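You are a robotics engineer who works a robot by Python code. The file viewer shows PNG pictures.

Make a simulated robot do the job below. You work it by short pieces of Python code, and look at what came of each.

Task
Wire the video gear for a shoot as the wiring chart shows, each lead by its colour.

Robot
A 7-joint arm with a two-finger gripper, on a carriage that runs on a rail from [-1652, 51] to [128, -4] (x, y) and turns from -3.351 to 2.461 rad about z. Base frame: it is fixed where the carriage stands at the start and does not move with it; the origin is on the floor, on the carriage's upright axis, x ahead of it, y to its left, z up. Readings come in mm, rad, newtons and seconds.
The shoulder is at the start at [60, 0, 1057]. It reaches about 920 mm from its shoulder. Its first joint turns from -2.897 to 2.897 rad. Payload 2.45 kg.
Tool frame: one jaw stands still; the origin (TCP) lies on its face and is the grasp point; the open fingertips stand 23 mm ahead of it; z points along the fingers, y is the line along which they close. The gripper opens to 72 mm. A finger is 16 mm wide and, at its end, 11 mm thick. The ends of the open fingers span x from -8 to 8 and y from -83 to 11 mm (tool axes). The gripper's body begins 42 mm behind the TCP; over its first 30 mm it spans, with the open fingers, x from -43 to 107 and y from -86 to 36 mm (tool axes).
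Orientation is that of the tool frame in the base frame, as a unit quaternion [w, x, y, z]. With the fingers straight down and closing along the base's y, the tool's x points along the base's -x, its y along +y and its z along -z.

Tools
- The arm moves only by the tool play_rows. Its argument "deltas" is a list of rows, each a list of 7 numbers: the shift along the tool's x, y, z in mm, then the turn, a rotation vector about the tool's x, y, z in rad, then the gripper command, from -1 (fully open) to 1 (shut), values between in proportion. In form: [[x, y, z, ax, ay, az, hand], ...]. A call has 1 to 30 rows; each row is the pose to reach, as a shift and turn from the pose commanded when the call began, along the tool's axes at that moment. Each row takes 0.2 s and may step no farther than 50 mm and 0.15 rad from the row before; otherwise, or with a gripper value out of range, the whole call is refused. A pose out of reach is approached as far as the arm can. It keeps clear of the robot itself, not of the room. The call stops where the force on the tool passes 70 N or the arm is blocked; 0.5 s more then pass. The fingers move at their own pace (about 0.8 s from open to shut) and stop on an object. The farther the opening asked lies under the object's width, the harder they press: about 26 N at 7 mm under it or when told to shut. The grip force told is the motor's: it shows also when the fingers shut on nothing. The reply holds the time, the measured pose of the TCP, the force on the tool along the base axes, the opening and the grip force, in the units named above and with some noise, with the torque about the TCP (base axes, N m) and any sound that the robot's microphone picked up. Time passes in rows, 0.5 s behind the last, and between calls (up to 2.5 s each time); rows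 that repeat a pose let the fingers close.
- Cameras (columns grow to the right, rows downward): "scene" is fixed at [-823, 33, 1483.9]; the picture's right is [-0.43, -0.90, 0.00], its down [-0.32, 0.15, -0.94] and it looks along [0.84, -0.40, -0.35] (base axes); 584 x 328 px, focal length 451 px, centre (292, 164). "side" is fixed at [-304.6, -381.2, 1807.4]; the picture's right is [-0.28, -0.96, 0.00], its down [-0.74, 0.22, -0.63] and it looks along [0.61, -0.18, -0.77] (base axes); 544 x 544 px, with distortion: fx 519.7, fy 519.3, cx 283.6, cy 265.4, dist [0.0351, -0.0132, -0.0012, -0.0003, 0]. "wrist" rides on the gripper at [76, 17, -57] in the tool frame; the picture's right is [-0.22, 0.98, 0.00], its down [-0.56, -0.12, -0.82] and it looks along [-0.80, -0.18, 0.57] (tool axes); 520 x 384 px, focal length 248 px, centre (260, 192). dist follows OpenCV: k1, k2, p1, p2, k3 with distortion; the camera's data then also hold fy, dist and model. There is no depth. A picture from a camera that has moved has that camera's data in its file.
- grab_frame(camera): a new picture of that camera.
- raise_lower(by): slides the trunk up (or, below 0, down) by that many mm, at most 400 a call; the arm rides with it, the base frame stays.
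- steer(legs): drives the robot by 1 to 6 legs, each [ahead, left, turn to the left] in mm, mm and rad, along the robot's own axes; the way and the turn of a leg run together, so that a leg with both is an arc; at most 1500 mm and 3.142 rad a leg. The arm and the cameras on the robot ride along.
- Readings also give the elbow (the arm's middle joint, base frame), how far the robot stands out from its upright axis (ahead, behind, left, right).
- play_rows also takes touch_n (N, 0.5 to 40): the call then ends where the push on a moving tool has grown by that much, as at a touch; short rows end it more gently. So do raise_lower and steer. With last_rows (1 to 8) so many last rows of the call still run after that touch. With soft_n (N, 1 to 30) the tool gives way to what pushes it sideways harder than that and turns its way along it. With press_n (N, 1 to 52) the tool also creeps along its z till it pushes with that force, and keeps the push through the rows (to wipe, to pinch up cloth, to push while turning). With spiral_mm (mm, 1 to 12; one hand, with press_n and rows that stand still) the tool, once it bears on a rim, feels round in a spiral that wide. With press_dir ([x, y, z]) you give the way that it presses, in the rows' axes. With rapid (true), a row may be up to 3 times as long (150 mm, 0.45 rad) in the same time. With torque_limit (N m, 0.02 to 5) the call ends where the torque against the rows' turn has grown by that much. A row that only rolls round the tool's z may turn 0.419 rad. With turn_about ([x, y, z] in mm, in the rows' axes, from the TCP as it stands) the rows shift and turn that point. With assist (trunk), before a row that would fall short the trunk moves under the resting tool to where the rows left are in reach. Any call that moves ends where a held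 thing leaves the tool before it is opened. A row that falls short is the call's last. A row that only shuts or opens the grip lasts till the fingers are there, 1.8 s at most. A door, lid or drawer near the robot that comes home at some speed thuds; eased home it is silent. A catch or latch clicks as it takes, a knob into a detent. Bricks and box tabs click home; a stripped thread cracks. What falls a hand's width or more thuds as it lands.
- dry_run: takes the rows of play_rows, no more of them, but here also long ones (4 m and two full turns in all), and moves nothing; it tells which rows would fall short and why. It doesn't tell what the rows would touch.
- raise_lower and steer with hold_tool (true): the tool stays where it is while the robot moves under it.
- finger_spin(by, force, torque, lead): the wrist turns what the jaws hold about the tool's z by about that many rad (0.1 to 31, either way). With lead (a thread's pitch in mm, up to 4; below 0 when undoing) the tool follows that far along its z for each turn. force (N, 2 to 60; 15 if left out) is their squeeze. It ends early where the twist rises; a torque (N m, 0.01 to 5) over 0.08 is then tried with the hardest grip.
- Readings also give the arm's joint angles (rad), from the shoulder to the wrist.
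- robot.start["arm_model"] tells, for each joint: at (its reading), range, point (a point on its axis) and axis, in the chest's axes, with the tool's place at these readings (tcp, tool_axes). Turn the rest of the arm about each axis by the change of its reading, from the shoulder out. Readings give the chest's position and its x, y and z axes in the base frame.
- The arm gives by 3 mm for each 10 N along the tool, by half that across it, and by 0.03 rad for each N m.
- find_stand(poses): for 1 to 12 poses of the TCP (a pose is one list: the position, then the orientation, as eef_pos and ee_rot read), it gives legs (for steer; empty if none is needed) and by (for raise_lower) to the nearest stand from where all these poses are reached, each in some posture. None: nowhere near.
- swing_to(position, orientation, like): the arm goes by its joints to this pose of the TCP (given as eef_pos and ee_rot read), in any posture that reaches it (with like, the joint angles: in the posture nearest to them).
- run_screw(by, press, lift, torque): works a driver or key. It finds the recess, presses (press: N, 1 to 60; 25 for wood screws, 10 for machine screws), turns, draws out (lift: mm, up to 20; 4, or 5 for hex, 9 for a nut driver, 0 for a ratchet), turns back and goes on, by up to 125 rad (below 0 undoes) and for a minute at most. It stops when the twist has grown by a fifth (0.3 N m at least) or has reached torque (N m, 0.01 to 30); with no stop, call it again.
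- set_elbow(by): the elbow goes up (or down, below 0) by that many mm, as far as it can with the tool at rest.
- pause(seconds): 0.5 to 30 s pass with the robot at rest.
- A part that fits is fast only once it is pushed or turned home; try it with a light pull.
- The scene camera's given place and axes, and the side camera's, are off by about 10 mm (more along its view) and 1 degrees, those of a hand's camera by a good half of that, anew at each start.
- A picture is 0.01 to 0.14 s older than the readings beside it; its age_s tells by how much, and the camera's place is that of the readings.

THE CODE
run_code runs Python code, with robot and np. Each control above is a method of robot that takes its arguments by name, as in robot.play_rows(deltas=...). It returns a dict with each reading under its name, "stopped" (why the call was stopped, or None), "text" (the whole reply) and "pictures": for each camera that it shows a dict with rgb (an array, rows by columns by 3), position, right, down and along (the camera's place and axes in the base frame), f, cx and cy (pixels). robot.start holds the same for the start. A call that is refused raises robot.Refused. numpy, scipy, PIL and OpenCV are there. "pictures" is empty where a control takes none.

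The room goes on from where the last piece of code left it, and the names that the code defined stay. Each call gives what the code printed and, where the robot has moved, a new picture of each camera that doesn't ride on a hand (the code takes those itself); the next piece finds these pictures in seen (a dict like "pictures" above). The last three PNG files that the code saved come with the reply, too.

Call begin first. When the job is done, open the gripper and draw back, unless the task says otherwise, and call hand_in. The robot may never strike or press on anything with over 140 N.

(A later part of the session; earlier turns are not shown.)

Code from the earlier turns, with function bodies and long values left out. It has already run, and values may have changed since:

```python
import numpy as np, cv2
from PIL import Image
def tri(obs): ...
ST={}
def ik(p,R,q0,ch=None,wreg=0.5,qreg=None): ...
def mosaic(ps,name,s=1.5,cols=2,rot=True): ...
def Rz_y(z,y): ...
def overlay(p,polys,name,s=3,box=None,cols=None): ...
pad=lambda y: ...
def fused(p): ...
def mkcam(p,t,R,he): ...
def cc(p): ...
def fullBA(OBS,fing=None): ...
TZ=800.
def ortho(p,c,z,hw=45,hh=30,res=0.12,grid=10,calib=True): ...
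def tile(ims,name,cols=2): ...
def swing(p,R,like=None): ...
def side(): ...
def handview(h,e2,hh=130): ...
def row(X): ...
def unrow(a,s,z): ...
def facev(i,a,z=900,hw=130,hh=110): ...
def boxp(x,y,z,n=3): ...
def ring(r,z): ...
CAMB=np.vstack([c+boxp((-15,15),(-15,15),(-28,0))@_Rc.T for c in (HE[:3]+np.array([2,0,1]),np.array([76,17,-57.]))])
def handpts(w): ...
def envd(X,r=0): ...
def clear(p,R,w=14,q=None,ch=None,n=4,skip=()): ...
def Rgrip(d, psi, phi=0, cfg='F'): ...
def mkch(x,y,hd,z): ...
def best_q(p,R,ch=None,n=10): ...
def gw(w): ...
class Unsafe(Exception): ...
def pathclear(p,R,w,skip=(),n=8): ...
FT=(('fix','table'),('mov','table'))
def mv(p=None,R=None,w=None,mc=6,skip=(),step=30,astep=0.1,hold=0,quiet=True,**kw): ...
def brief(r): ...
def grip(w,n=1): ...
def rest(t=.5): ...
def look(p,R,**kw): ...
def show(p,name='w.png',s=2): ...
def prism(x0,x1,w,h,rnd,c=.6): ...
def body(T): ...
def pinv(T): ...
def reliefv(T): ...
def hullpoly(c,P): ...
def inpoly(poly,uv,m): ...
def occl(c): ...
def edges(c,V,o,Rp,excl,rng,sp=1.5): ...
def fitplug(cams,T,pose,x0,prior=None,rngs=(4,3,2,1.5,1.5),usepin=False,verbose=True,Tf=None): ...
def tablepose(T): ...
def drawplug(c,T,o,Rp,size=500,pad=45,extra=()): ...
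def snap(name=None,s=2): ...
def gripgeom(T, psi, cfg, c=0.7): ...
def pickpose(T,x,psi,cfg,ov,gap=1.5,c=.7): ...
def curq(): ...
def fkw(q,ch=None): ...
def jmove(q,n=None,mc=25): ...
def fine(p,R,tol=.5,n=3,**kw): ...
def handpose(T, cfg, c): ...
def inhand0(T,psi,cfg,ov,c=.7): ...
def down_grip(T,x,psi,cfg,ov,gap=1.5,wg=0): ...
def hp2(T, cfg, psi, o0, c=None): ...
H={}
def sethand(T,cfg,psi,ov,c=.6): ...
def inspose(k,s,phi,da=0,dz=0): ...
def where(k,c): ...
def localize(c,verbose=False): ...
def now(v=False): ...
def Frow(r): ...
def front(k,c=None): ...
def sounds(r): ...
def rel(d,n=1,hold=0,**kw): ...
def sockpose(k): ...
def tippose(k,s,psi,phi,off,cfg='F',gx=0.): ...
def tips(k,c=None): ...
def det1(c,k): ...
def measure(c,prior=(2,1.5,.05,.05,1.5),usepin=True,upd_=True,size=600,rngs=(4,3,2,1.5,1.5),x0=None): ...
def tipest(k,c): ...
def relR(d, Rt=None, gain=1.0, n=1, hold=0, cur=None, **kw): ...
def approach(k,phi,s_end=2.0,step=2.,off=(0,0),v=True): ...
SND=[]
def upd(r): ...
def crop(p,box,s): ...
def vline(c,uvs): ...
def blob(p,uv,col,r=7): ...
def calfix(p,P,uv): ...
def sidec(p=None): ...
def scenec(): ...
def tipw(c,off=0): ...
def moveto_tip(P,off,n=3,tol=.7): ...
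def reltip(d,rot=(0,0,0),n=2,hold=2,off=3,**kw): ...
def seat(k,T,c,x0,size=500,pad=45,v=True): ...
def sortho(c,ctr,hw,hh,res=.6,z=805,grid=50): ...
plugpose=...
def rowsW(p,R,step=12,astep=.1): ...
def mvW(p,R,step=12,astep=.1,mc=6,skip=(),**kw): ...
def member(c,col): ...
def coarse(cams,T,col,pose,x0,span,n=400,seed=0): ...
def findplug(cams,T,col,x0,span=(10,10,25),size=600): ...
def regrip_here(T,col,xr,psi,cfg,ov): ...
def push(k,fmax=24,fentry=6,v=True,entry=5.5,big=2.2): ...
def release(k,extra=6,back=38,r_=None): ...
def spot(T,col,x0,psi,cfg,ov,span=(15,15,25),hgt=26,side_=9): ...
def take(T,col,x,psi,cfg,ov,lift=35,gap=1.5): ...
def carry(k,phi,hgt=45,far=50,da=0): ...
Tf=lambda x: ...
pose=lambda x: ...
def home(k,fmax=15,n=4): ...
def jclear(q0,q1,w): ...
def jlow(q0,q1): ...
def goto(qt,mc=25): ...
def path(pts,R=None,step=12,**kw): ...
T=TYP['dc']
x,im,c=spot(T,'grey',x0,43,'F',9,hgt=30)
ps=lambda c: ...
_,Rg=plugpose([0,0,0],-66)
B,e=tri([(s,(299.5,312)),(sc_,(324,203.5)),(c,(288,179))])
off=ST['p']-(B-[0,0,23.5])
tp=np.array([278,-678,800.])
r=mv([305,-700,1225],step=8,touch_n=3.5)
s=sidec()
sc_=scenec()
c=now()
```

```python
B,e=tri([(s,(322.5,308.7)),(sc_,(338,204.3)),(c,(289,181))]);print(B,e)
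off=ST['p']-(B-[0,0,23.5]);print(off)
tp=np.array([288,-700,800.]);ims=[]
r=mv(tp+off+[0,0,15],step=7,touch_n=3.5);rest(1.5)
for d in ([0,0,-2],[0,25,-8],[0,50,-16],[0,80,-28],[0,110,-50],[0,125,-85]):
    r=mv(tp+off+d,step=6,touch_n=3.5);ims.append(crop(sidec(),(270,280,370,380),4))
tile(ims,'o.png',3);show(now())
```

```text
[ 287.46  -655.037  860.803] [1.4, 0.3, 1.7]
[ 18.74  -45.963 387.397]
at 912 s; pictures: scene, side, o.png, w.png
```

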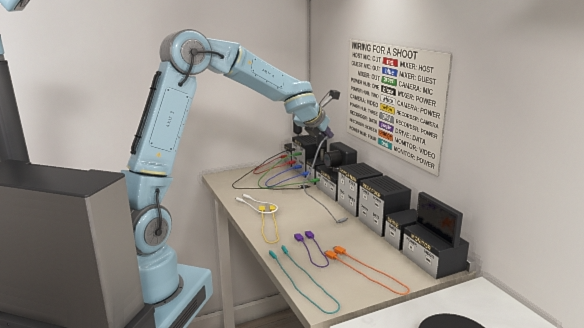

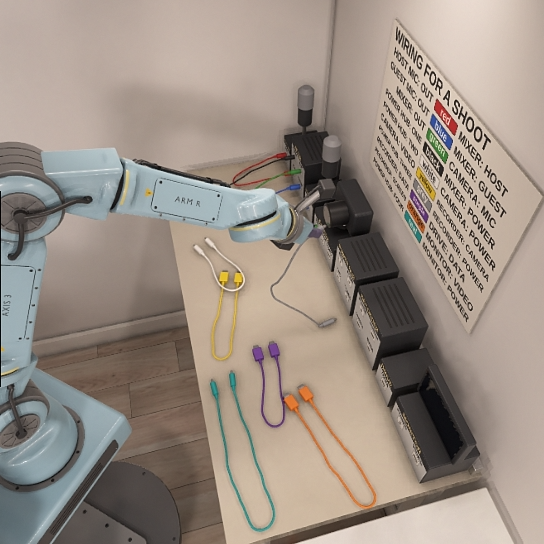

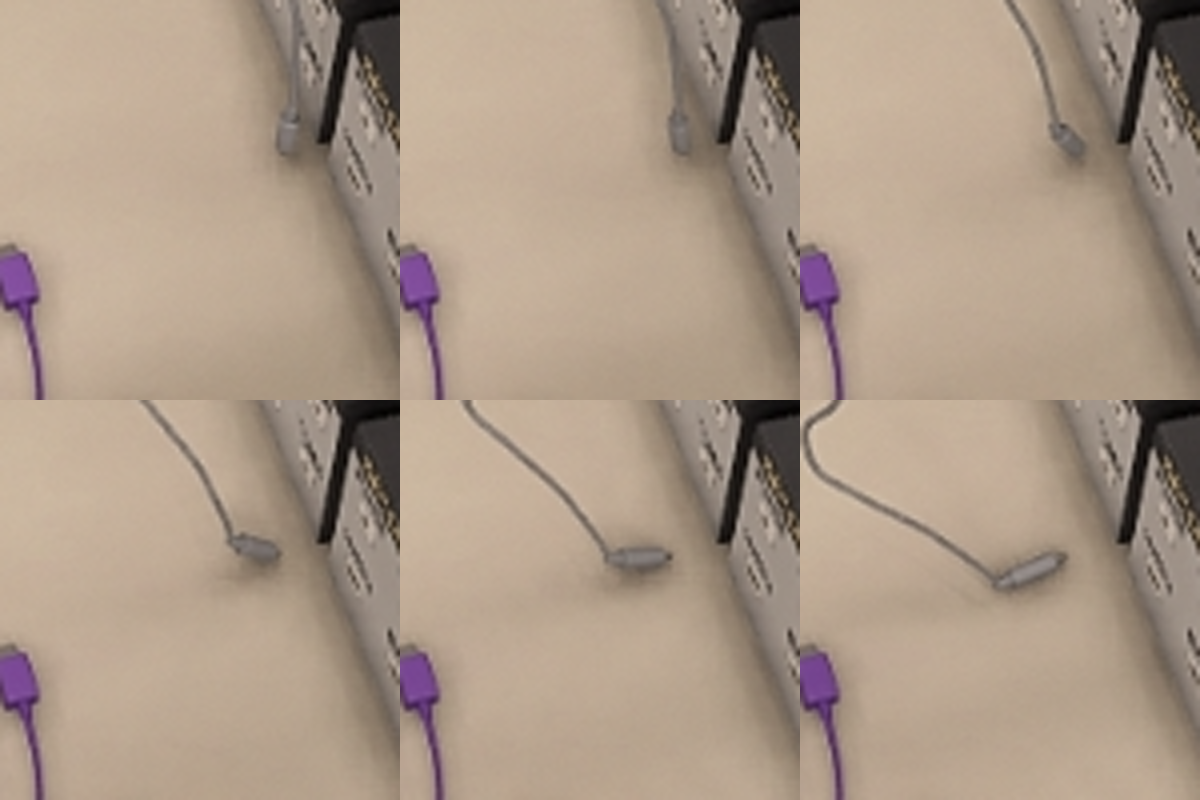

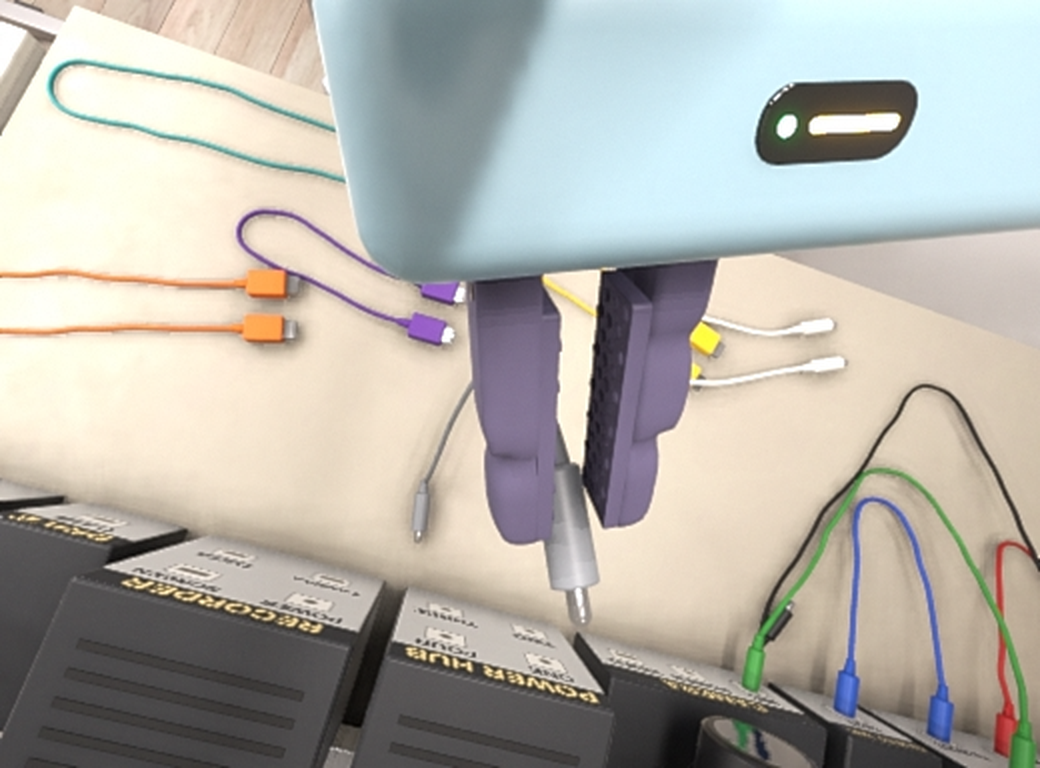

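```python
xr=[362,-668,-66];p,R=pickpose(T,xr,43,'F',9,0)
r=mvW(p+[-15,35,130],R,step=10,touch_n=3.5);r=mv(p+[0,0,20],R,step=8,touch_n=3.5,skip=FT);print(curq())
r=mv(p+[0,0,-2],R,step=2,touch_n=2.5,skip=FT);c1=now();print(c1['tp']-p)
grip(18);rel(ST['R'][:,1]*1.8,1);r=rel([0,0,12],3);c=now();xr,im=findplug([c],T,'grey',xr,(6,6,15))
mosaic([c1,c],'w.png',1.6);Image.fromarray(im).save('m.png')
s=sidec();Image.fromarray(sortho(s,(350,-540),250,210,res=.6)).save('o.png')
```

```text
t=923.9 p=[338.6, -636.4, 854.2] F=[0.2, 0.4, 0.2] M=[0.0, 0.02, -0.03] w=0.0 gf=20.6 stopped in row 15: the held thing left the tool; the commanded pose is now the measured one
[ 0.271  0.822 -0.403  1.93  -0.503 -0.616 -2.292]
t=928.3 p=[343.6, -637.4, 821.6] F=[0.6, -0.6, 0.6] M=[-0.02, 0.03, -0.01] w=0.0 gf=20.9 stopped in row 18: the force on the tool changed by as much as was asked; the commanded pose now lies on the row's line, as far along as the tool got
[ 0.996  1.623 -1.338]
coarse [ 342.206 -650.745  -61.176] 0.0
Traceback (most recent call last):
  File "code121", line 4, in <module>
    grip(18);rel(ST['R'][:,1]*1.8,1);r=rel([0,0,12],3);c=now();xr,im=findplug([c],T,'grey',xr,(6,6,15))
                                                                     ~~~~~~~~^^^^^^^^^^^^^^^^^^^^^^^^^^
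  File "code75", line 35, in findplug
    x=fitplug(cams,T,tablepose(T),x,usepin=T['pin']>20,rngs=(2.5,2,1.5,1.5));return x,drawplug(cams[-1],T,*tablepose(T)(x),size=size,pad=45 if T['pin']>20 else 35)
  File "code29", line 54, in fitplug
    s=least_squares(res,x,loss='cauchy',f_scale=1.5);x=s.x
  File "code29", line 53, in res
    return np.concatenate(out)
           ~~~~~~~~~~~~~~^^^^^
ValueError: need at least one array to concatenate
at 931 s; pictures: scene, side
```

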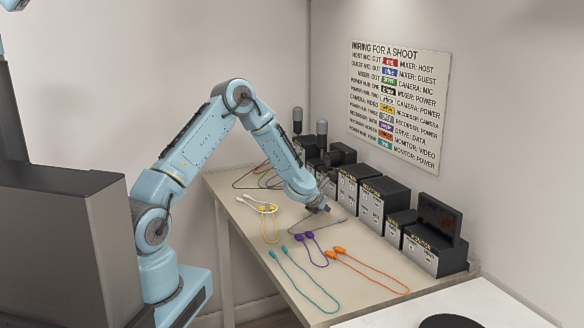

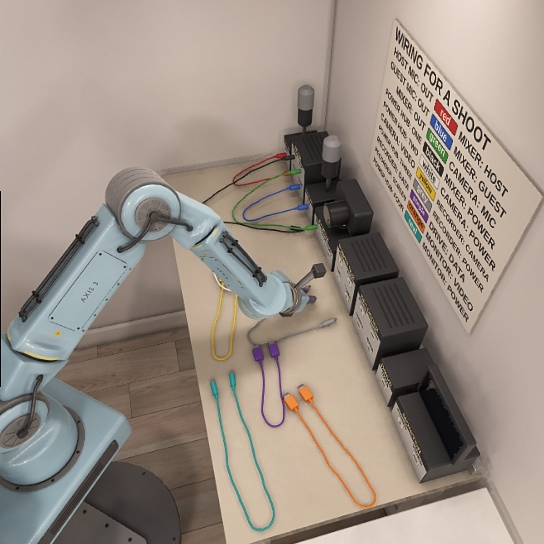

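```python
print(SND[-2:])
c0=now();mv(ST['p']+[0,0,25],skip=FT,step=6);mv(ST['p']+[-5,30,45],step=10);c=now();mosaic([c0,c],'w.png',1.6)
Image.fromarray(ortho(c,(340,-590),805,130,130,.3,20,calib=False)).save('o.png')
```

```text
[(690.8, 'heard: snap'), (732.0, 'heard: snap')]
at 934 s; pictures: scene, side, w.png, o.png
```

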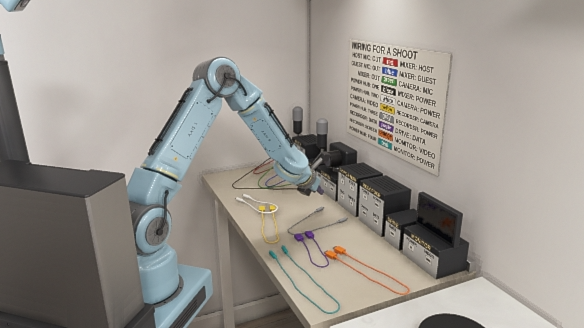

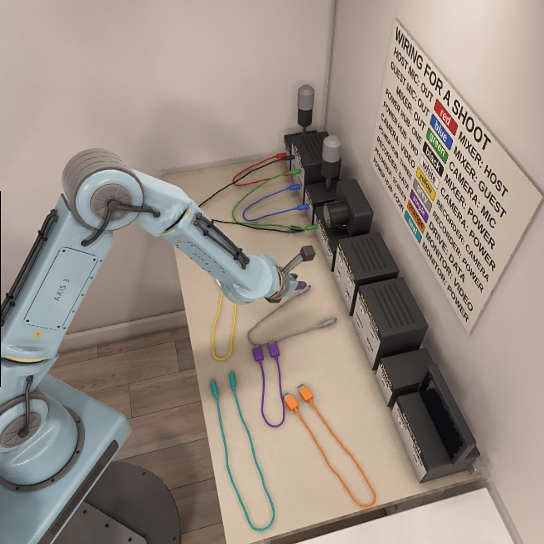

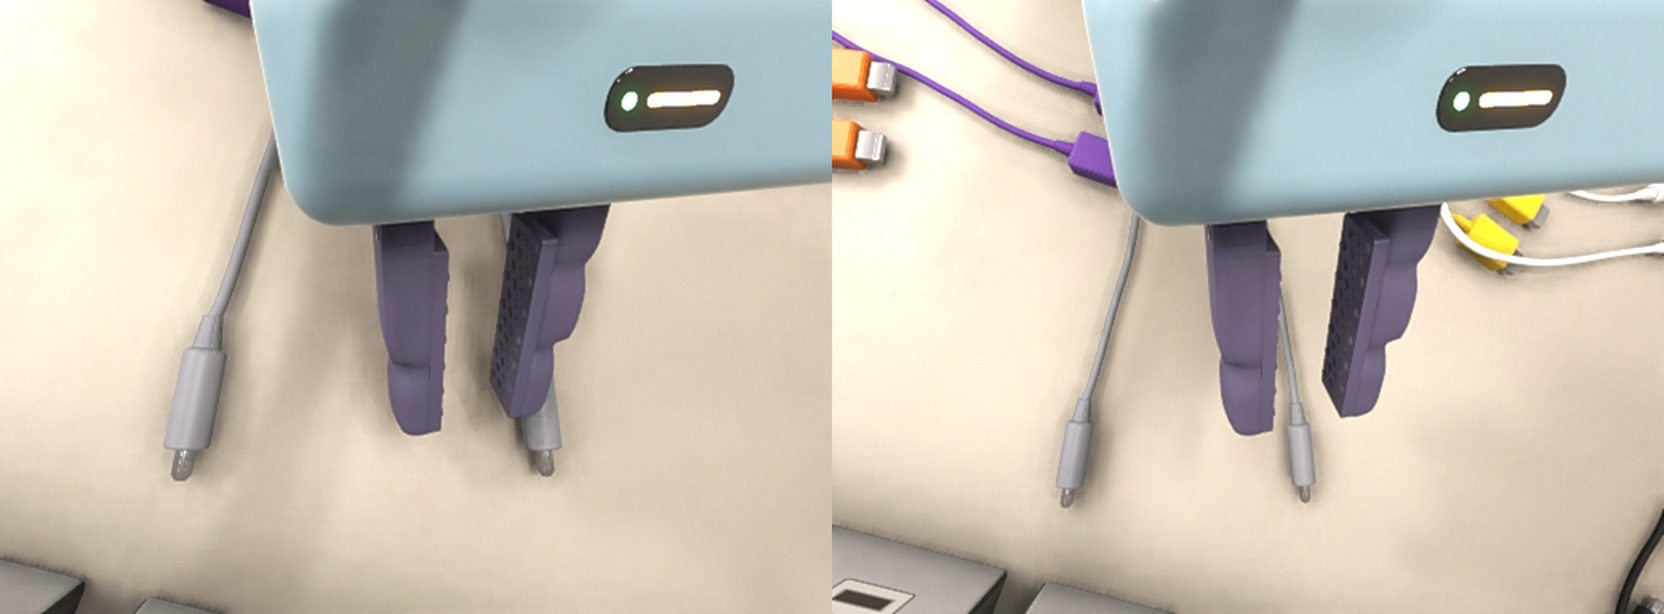

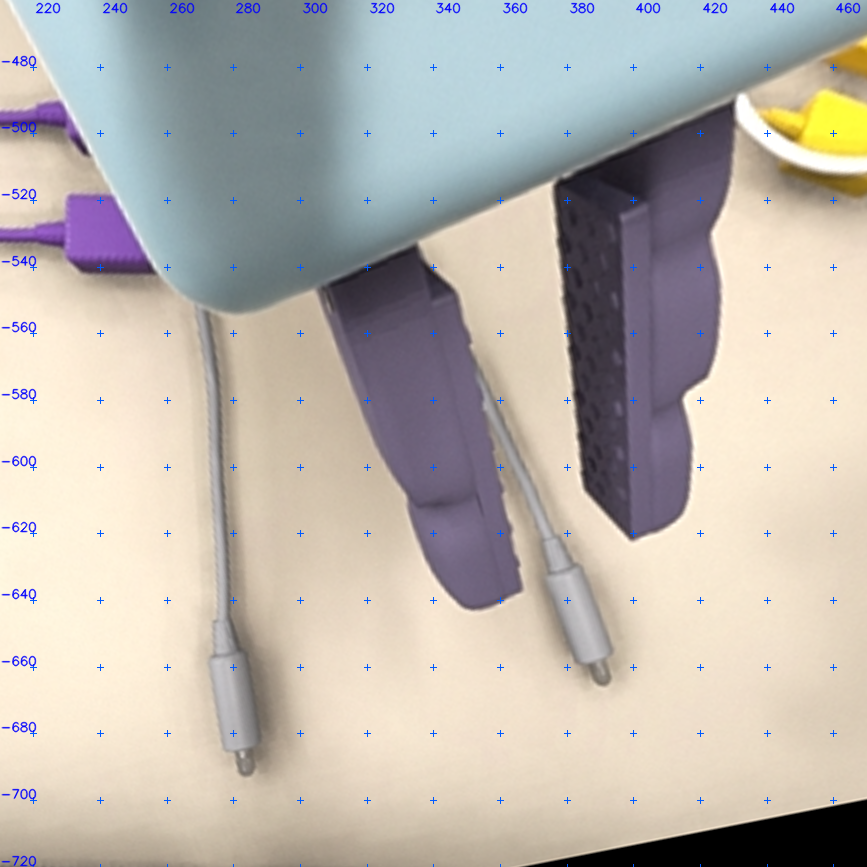

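```python
def down_grip(T,x,psi,cfg,ov,gap=1.5,wg=0):
    p,R=pickpose(T,x,psi,cfg,ov,gap)
    mv(p+[0,0,16],R,skip=FT);c=fine(p+[0,0,16],R,skip=FT)
    r=mv(ST['p']+[0,0,-19],skip=FT,step=2,touch_n=2.5);c=now();print('touch',c['tp']-p,r['stopped'] is not None,r['ft_force'])
    if c['tp'][2]-p[2]>1.5: print('EARLY TOUCH');return False,c
    c0=c;r=grip(wg);brief(r);return True,c0
def free(c,x0=None):
    ps=hp2(H['T'],H['cfg'],H['psi'],H['o0'],c);x_,s_=coarse([c],H['T'],H['col'],ps,H['x'],[2,2,0,0,3],n=80)
    x=fitplug([c],H['T'],ps,x_,prior=(3,3,3,6,4),usepin=True,rngs=(2.5,2,1.5,1.5),verbose=False);print('free',x,'w',c['w']);return x
def take(T,col,x,psi,cfg,ov,lift=25,gap=1.):
    ok,c0=down_grip(T,x,psi,cfg,ov,gap)
    if not ok: return None
    sethand(T,cfg,psi,ov,c=-.2);H['col']=col;H['c0']=c0;c=now();H['c1']=c
    x_,s_=coarse([c],T,col,hp2(T,cfg,psi,H['o0'],c),np.zeros(5),[4,.8,0,0,2],n=100);i1=measure(c,x0=x_,rngs=(2.5,2,1.5,1.5))
    mv(ST['p']+[0,0,lift],skip=FT,step=5,touch_n=4);c=now();H['c2']=c;i2=measure(c,rngs=(2.5,2,1.5,1.5));free(c)
    return [i1,i2]
x,im,c=spot(T,'grey',[388,-657,-70],45,'F',11,span=(6,6,10),hgt=26)
ims=take(T,'grey',x,45,'F',11)
if ims: tile([im]+ims,'m.png',3)
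print(curq())
```

```text
coarse [ 388.687 -655.871  -66.319] 0.83
fit [ 388.399 -656.513  -70.473] n 74 med px 0.41
t=940.7 p=[371.6, -630.1, 822.0] F=[0.2, 0.2, 1.2] M=[0.01, -0.01, 0.02] w=17.8 gf=0.1 stopped in row 10: the force on the tool changed by as much as was asked; the commanded pose now lies on the row's line, as far along as the tool got
touch [ 0.344 -0.584 -1.364] True [0.2, 0.2, 1.2]
t=941.5 p=[371.6, -630.0, 822.0] F=[-0.5, 0.5, 0.1] M=[0.0, -0.01, 0.03] w=10.8 gf=26.3 mean force: [-0.06, -0.38, 0.21]
fit [-1.174 -0.472  0.001  0.    -0.976] n 83 med px 0.28
fit [-0.92  -0.21   0.002  0.001 -1.711] n 83 med px 0.41
free [-1.68  -1.489  4.673  6.46   0.303] w 10.8
[ 0.164  0.843 -0.435  1.906 -0.426 -0.49  -2.276]
at 943 s; pictures: scene, side, m.png
```

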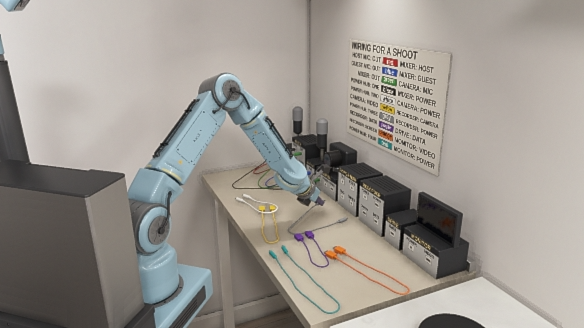

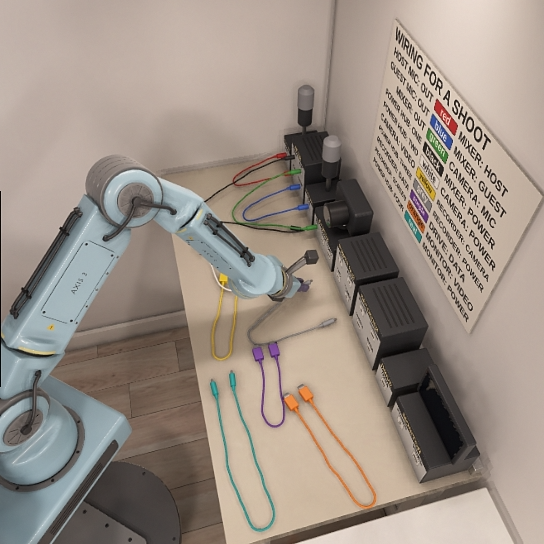

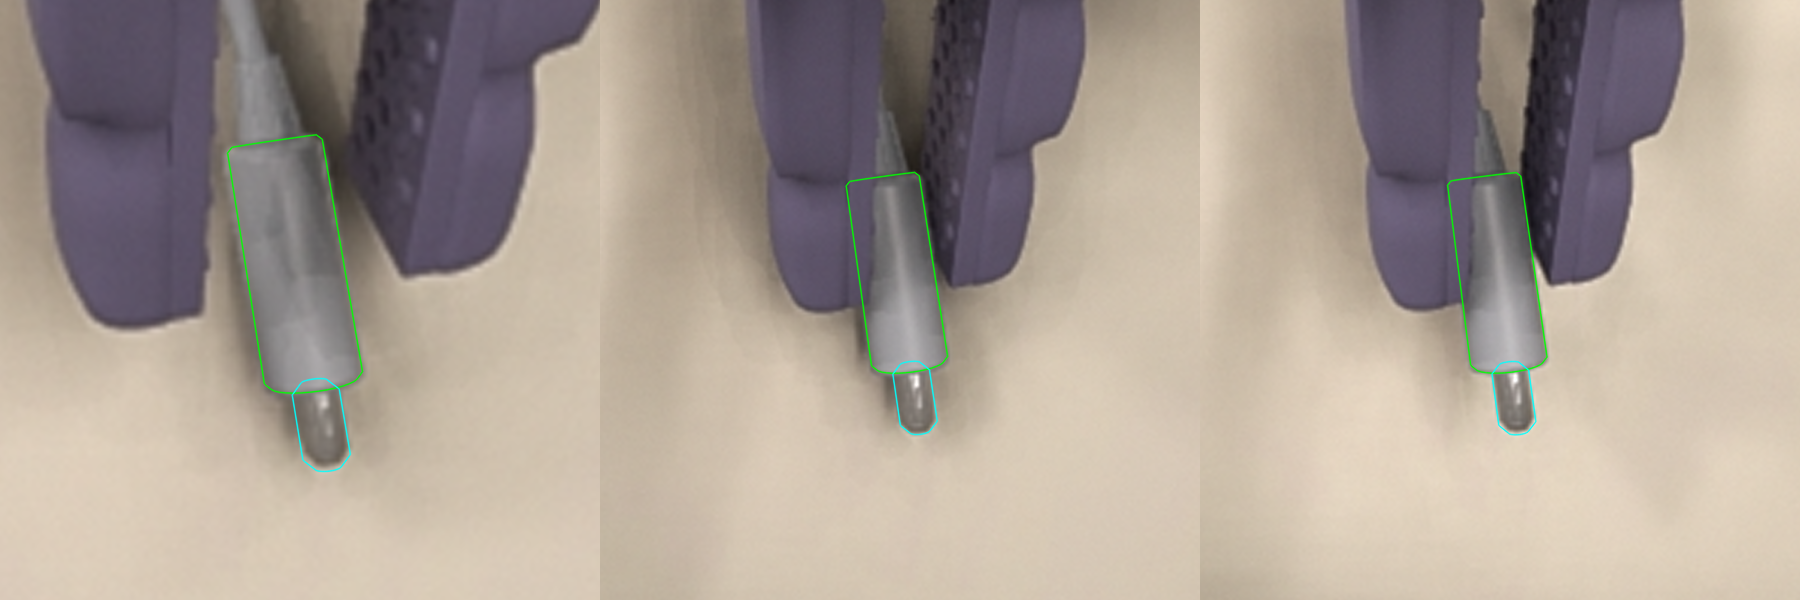

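```python
k='hub3';phi=0;PR=(2,1.5,.05,.05,.25)
measure(H['c2'],prior=PR,x0=[-1,0,0,0,0],rngs=(2,1.5,1.5))
p,R=inspose(k,0,phi);print(row(p+CAMB@R.T).min(0),row(p+CAMB@R.T).max(0))
def carry(k,phi,hgt=45,far=50,da=0):
    T=H['T'];p,R=inspose(k,T['pin']+far,phi,da,hgt);r=mvW(p,R,step=12,touch_n=3.5)
    if r['stopped']: return None
    p,R=inspose(k,T['pin']+20,phi,0,5);r=mv(p,R,step=8,touch_n=3.5)
    if r['stopped']: return None
    c=now();im=measure(c,prior=PR,rngs=(2.5,2,1.5,1.5),size=500);p,R=inspose(k,T['pin']+10,phi);r=mv(p,R,step=4,mc=4);print(curq(),r['ft_force'],r['gripper_width']);return im
im=carry(k,phi,hgt=8,far=40);Image.fromarray(im).save('m.png')
c=approach(k,phi,1.5,v=True);show(c,'a.png')
```

```text
fit [-0.913 -0.657  0.002  0.001 -0.157] n 85 med px 0.47
[268.254  -2.327 945.02 ] [311.048  41.706 989.113]
fit [-1.157 -0.5    0.003  0.002 -0.275] n 80 med px 0.27
[ 0.147  0.897 -0.546  1.794 -0.293 -0.258 -2.203] [0.5, 0.1, 0.8] 10.2
  appr [ 0.332 11.665 -0.941] [-0.01  -0.132 -0.266]
  appr [-0.848  9.758 -1.081] [ 0.044 -0.062 -0.351]
  appr [ 0.419  7.589 -0.089] [ 0.003 -0.071  0.183]
  appr [ 0.93   6.156 -0.237] [ 0.019 -0.069  0.165]
  appr [ 0.034  4.199 -0.384] [-0.006 -0.123  0.177]
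  appr [0.648 2.355 0.727] [-0.001 -0.065  0.142]
  appr [-0.203  1.255 -1.239] [ 0.003 -0.101  0.203]
  appr [0.262 1.645 0.415] [-0.454  0.093 -0.27 ]
at 953 s; pictures: scene, side, m.png, a.png
```

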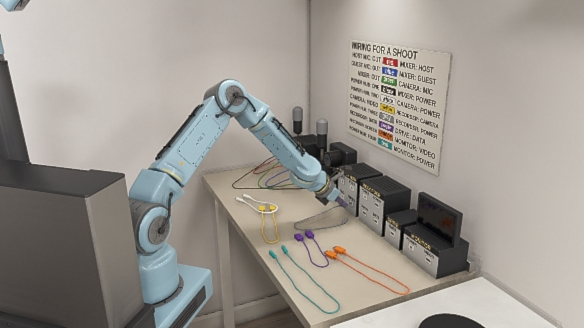

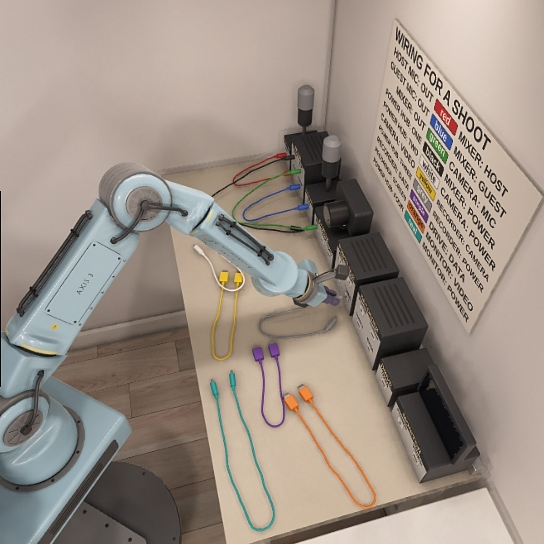

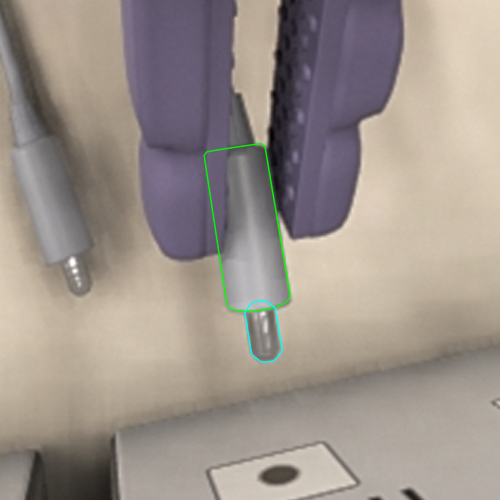

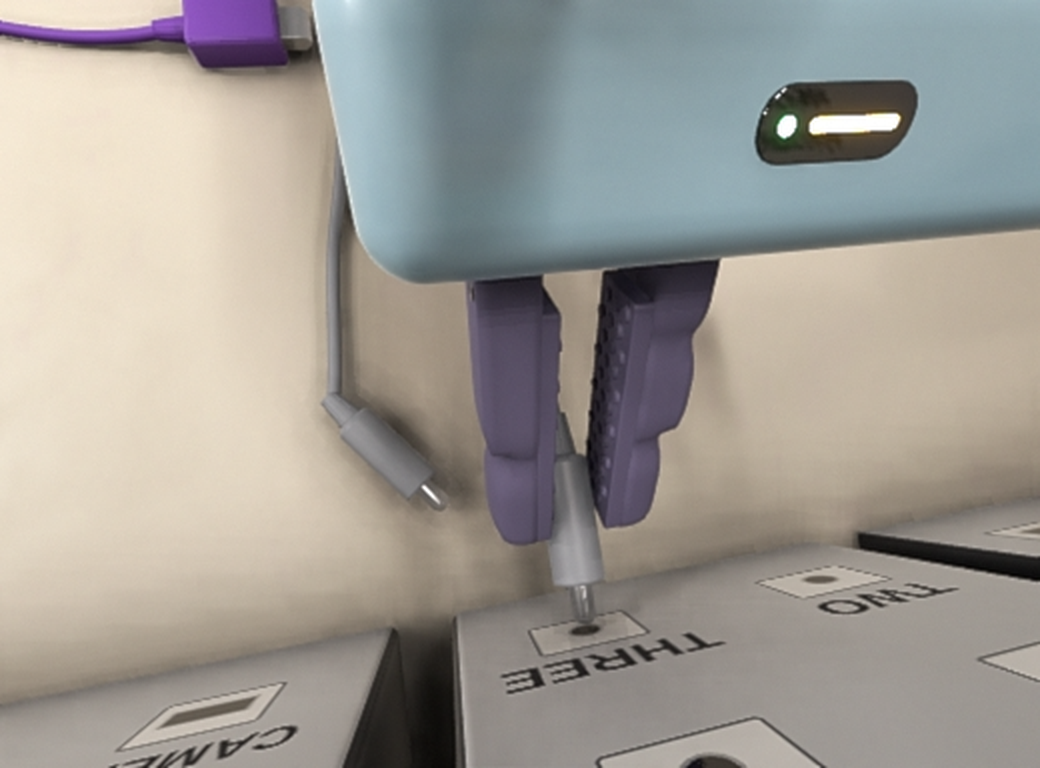

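```python
res,c,F=push(k,entry=3.5,big=1.3);print(res,F)
if res=='snap':
    if F[1]<14: c=home(k)
    xs,im=seat(k,T,c,0);Image.fromarray(im).save('m.png')
show(c)
```

```text
[-0.635  0.578  0.4  ] [-0.242  0.073  0.21 ] 10.2 []
  [-0.184 -0.586  0.23 ] [-0.026  0.509  0.5  ] 10.2 []
  [-0.269 -1.61   0.103] [-0.571  1.993 -0.32 ] 10.2 []
  [-0.004 -2.244  0.841] [ 0.977  3.051 -0.73 ] 10.2 []
  [-0.003 -3.742  0.547] [0.153 4.797 0.61 ] 10.2 []
  [ 0.014 -4.     0.591] [-0.6    5.854  0.99 ] 10.2 []
  [ 0.347 -5.069  0.008] [-0.657  8.714 -0.35 ] 10.2 []
  [ 0.294 -5.082 -0.01 ] [ 0.069  8.866 -0.99 ] 10.2 []
  [-0.104 -5.29   1.014] [-0.367 11.014  1.95 ] 10.2 []
  [ 0.057 -7.692  0.504] [-0.026  9.664  1.68 ] 10.2 []
  SOUND 961.2 heard: snap
  [ 0.108 -8.396  0.602] [0.908 8.882 0.17 ] 10.2 ['heard: snap']
  [ 0.166 -9.569  0.362] [ 0.95   8.823 -0.56 ] 10.2 []
  [ 0.185 -9.668  0.304] [-1.045 12.544 -0.4  ] 10.2 []
snap [-1.045 12.544 -0.4  ]
  home [ 0.212 -9.804  0.222] [-0.379 14.655  0.2  ]
  home [ 0.344 -9.906 -0.061] [-1.568 18.211 -0.52 ]
fit [-0.432 -0.615 -3.766  0.19   0.13 ] n 48 med px 0.26
at 964 s; pictures: scene, side, m.png, w.png
```

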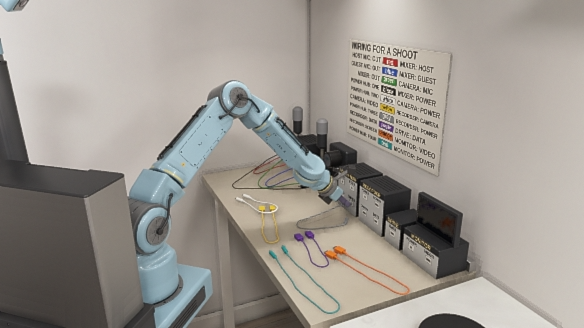

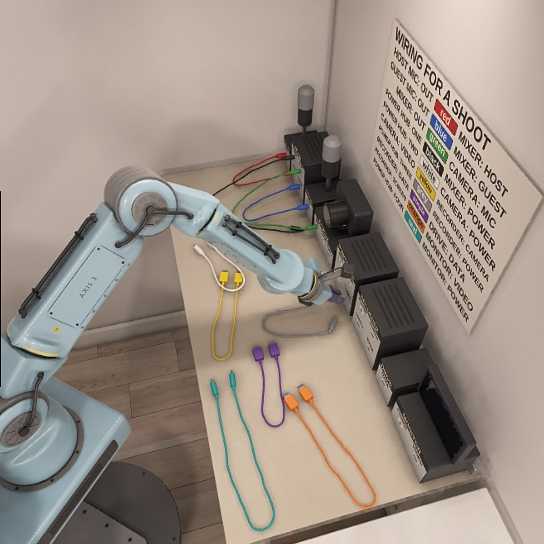

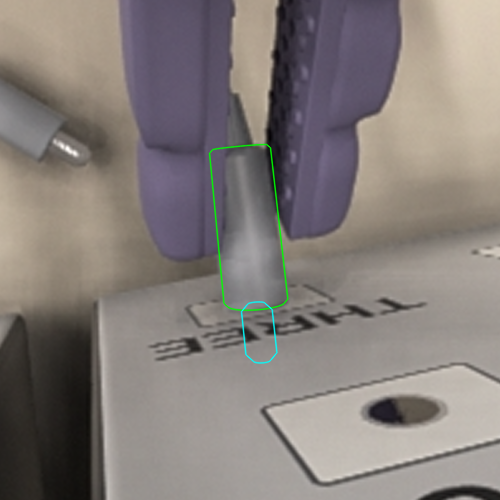

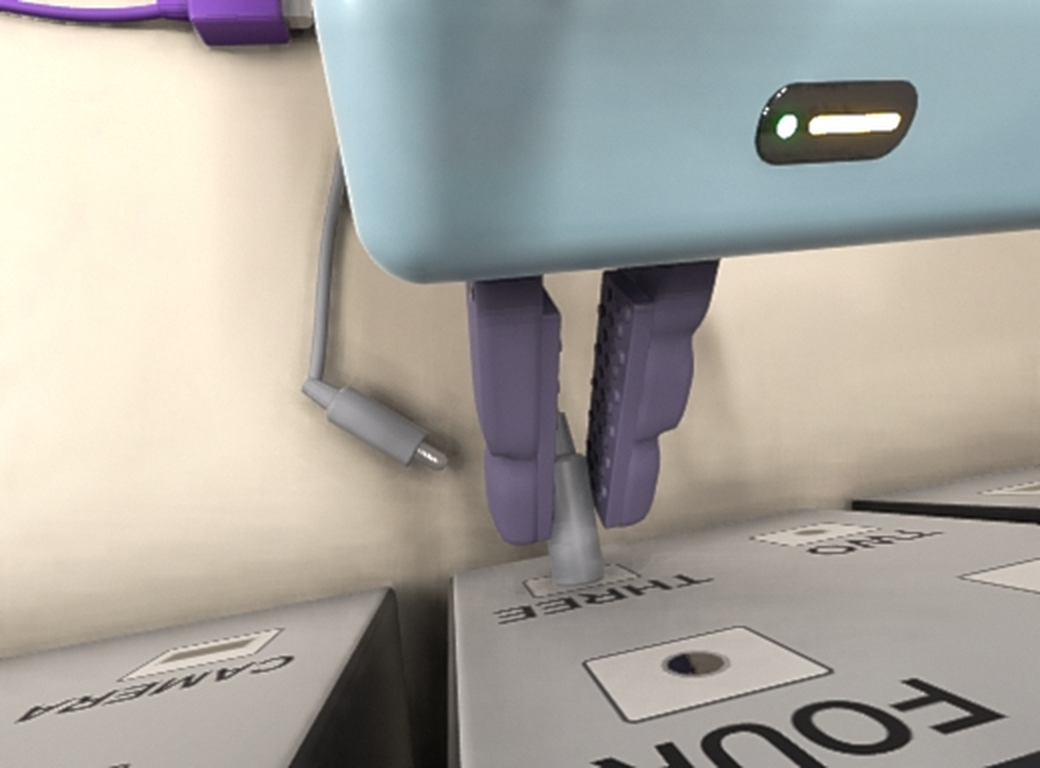

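```python
release(k);mv(ST['p']+[-25,25,15]);c=now();print(curq())
Image.fromarray(ortho(c,(290,-650),805.7,70,80,.2,10,calib=False)).save('o.png')
x,im=findplug([c],T,'grey',[290,-688,-40],(15,15,20));Image.fromarray(im).save('m.png')
p,R=pickpose(T,x,45,'F',11);print(clear(p,R,18,skip=FT))
```

```text
[ 0.14   0.764 -0.579  1.922 -0.363 -0.276 -2.203]
coarse [ 282.685 -687.24   -39.154] 0.82
fit [ 282.295 -687.771  -40.312] n 53 med px 0.21
[(0.3, 'cam', 'dev'), (24.0, 'palm', 'table'), (25.4, 'motor', 'table'), (27.3, 'fix', 'dev')]
at 969 s; pictures: scene, side, o.png, m.png
```

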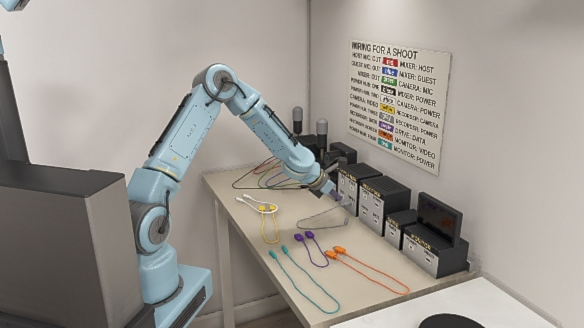

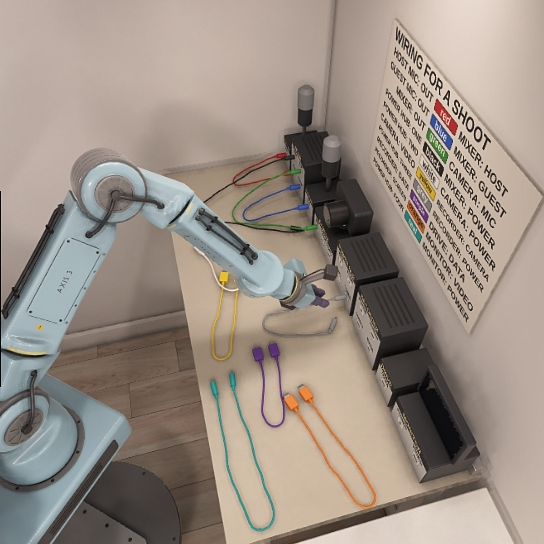

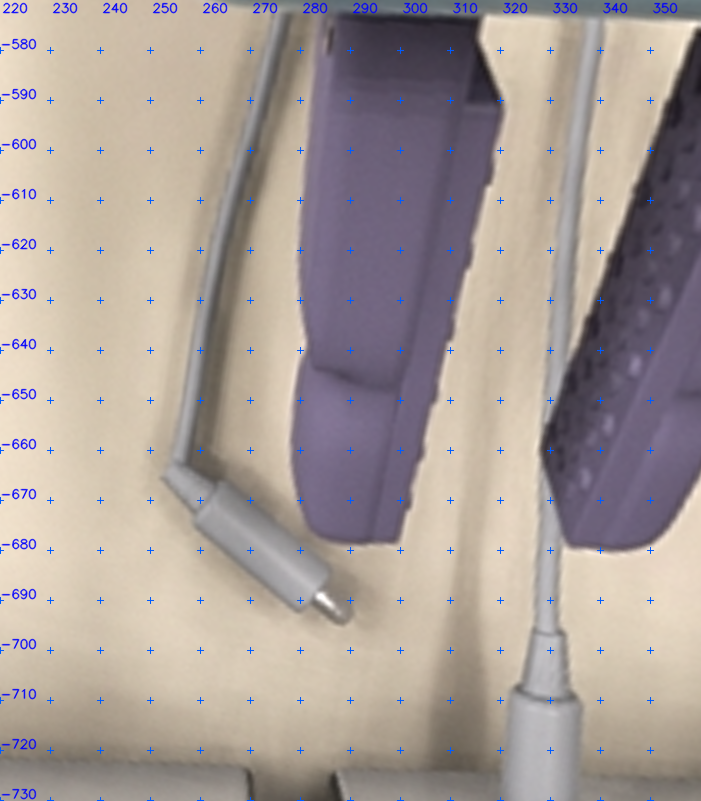

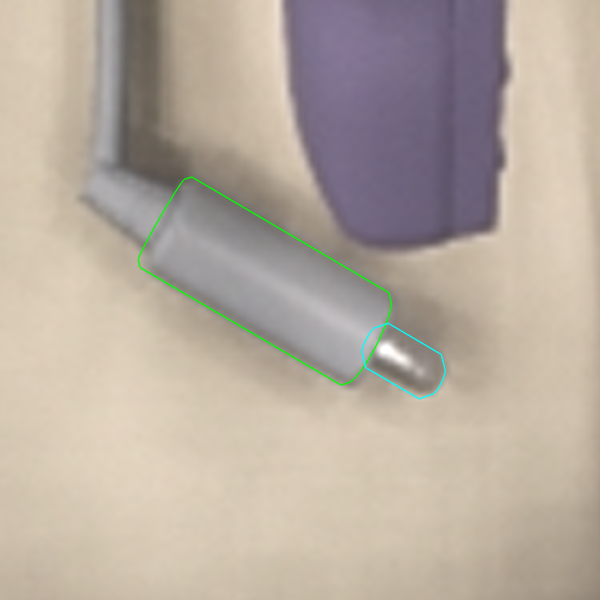

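```python
def pinchpose(xy,yaw,psi=72,cfg='F',gap=5.):
    d=np.array([np.cos(np.radians(yaw)),np.sin(np.radians(yaw)),0]);R=Rgrip(d,psi,0,cfg);sg=1 if cfg=='F' else -1
    return np.array([xy[0],xy[1],TZ])-R@np.array([sg*-5.5,-gap,23.])+[0,0,.6],R
def pinch(xy,yaw,psi=72,cfg='F',w=12,mc=5):
    p,R=pinchpose(xy,yaw,psi,cfg,w/2-1);mv(p+[0,0,16],R,w=w,step=8,skip=FT,mc=mc);c=fine(p+[0,0,16],R,skip=FT,mc=mc)
    r=mv(ST['p']+[0,0,-20],skip=FT,step=2,touch_n=2.5,mc=mc);c=now();print('touch',c['tp']-p);r=grip(0);print('w',r['gripper_width']);return c
p,R=pinchpose((267.5,-608),-103);mv(p+[0,0,45],R,w=12,step=10);c0=now()
c1=pinch((267.5,-608),-103);assert 2<ST['r']['gripper_width']<4.5
mv(ST['p']+[0,0,2],skip=FT);r=mv(ST['p']+[16,50,0],skip=FT,step=5,touch_n=3);c2=now()
mosaic([c1,c2],'w.png',1.6)
Image.fromarray(ortho(c2,(290,-620),805.7,70,80,.2,10,calib=False)).save('o.png')
```

```text
t=975.6 p=[262.0, -608.2, 824.9] F=[-0.8, 0.5, 0.0] M=[-0.01, 0.01, 0.0] w=11.7 gf=0.0 stopped in row 10: the force on the tool changed by as much as was asked; the commanded pose now lies on the row's line, as far along as the tool got
touch [-0.931 -2.546 -0.157]
w 2.4
at 979 s; pictures: scene, side, w.png, o.png
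```

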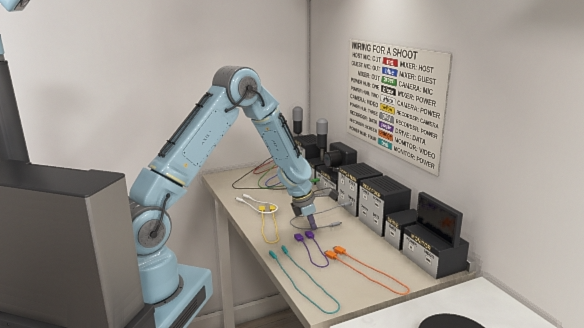

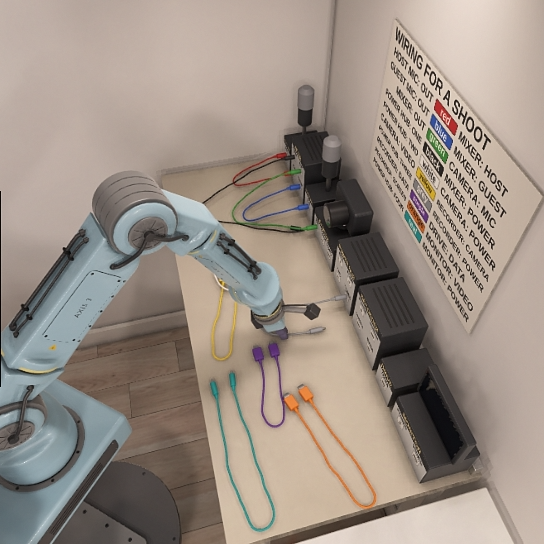

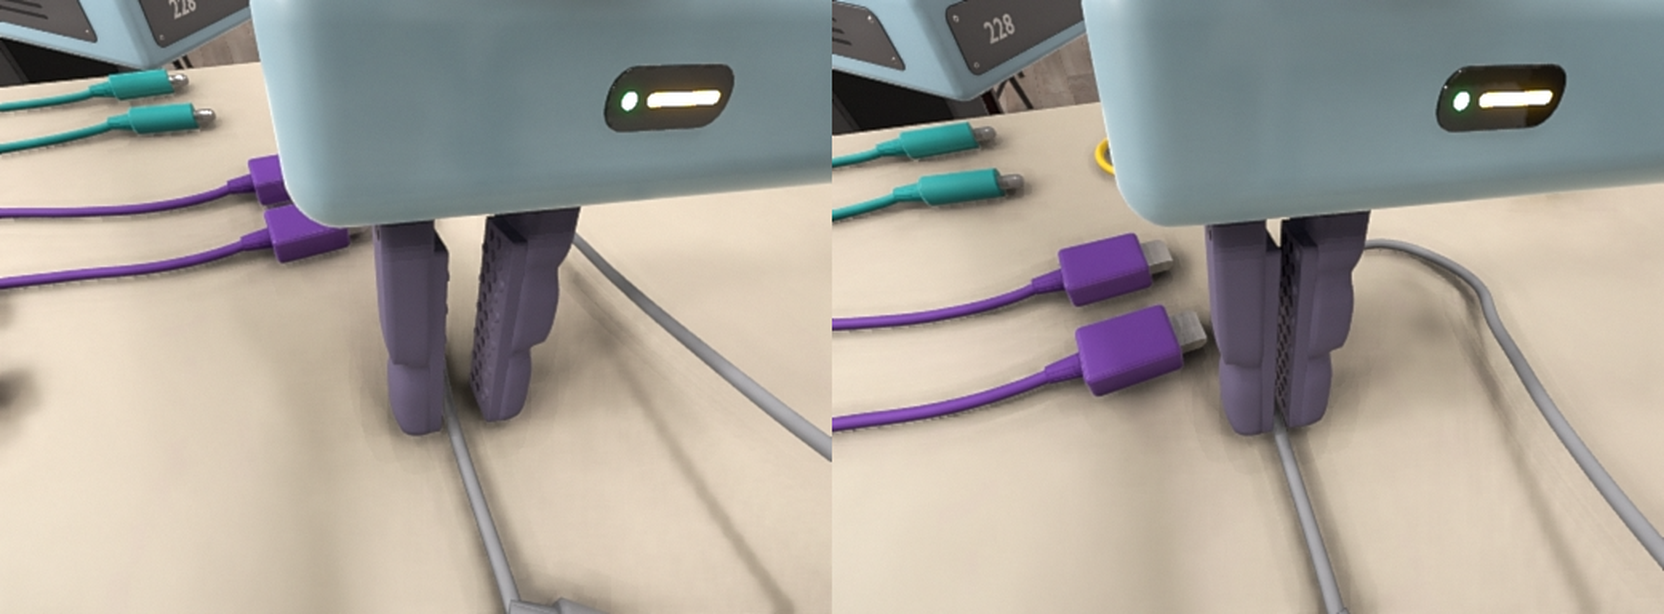

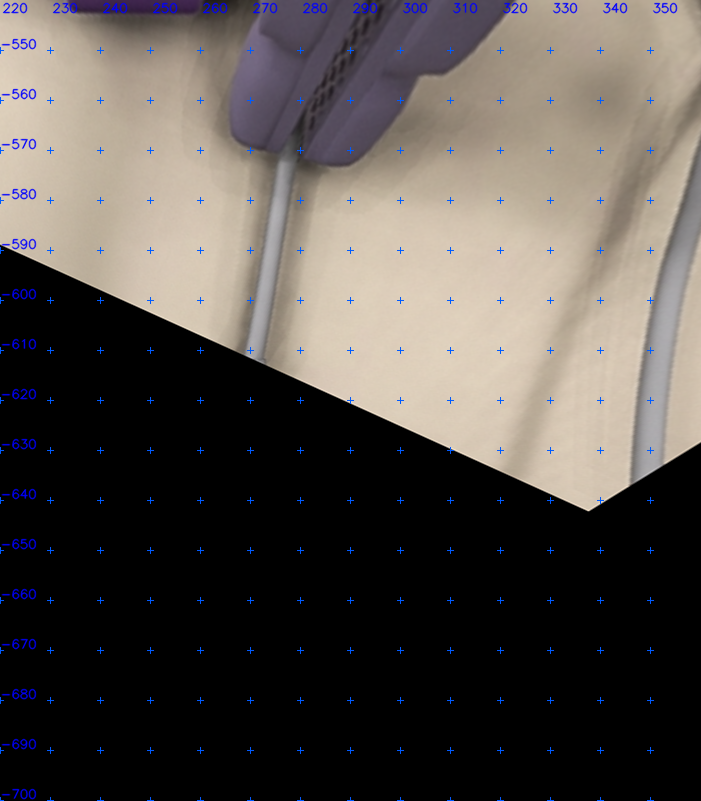

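```python
grip(12);rel(ST['R'][:,1]*2);mv(ST['p']+[0,0,40],skip=FT,step=10);mv(ST['p']+[30,20,60])
x0=[613,-457,20];p,R=pickpose(T,x0,45,'F',11);qt,e=ik(p+[0,0,90],R,np.array([-.1,.7,-.2,1.7,-1.5,-1.,-1.6]));print(qt,e);goto(qt)
x,im,c=spot(T,'white',x0,45,'F',11,hgt=28);Image.fromarray(im).save('m.png');show(c)
s=sidec();Image.fromarray(sortho(s,(400,-540),300,210,res=.6)).save('o.png')
```

```text
t=982.9 p=[308.2, -533.0, 925.9] F=[0.0, -0.7, 0.2] M=[0.02, -0.01, 0.01] w=11.7 gf=0.1
[ 0.091  0.792 -0.241  1.632 -1.582 -1.199 -1.887] 0.00041399412515313617
jmove (64.5, 'cam', 'dev') [ 0.099  0.792 -0.227  1.628 -1.597 -1.189 -1.888]
coarse [ 608.938 -453.921   25.187] 0.61
fit [ 609.417 -454.542   23.094] n 72 med px 0.31
at 990 s; pictures: scene, side, m.png, w.png, o.png
```

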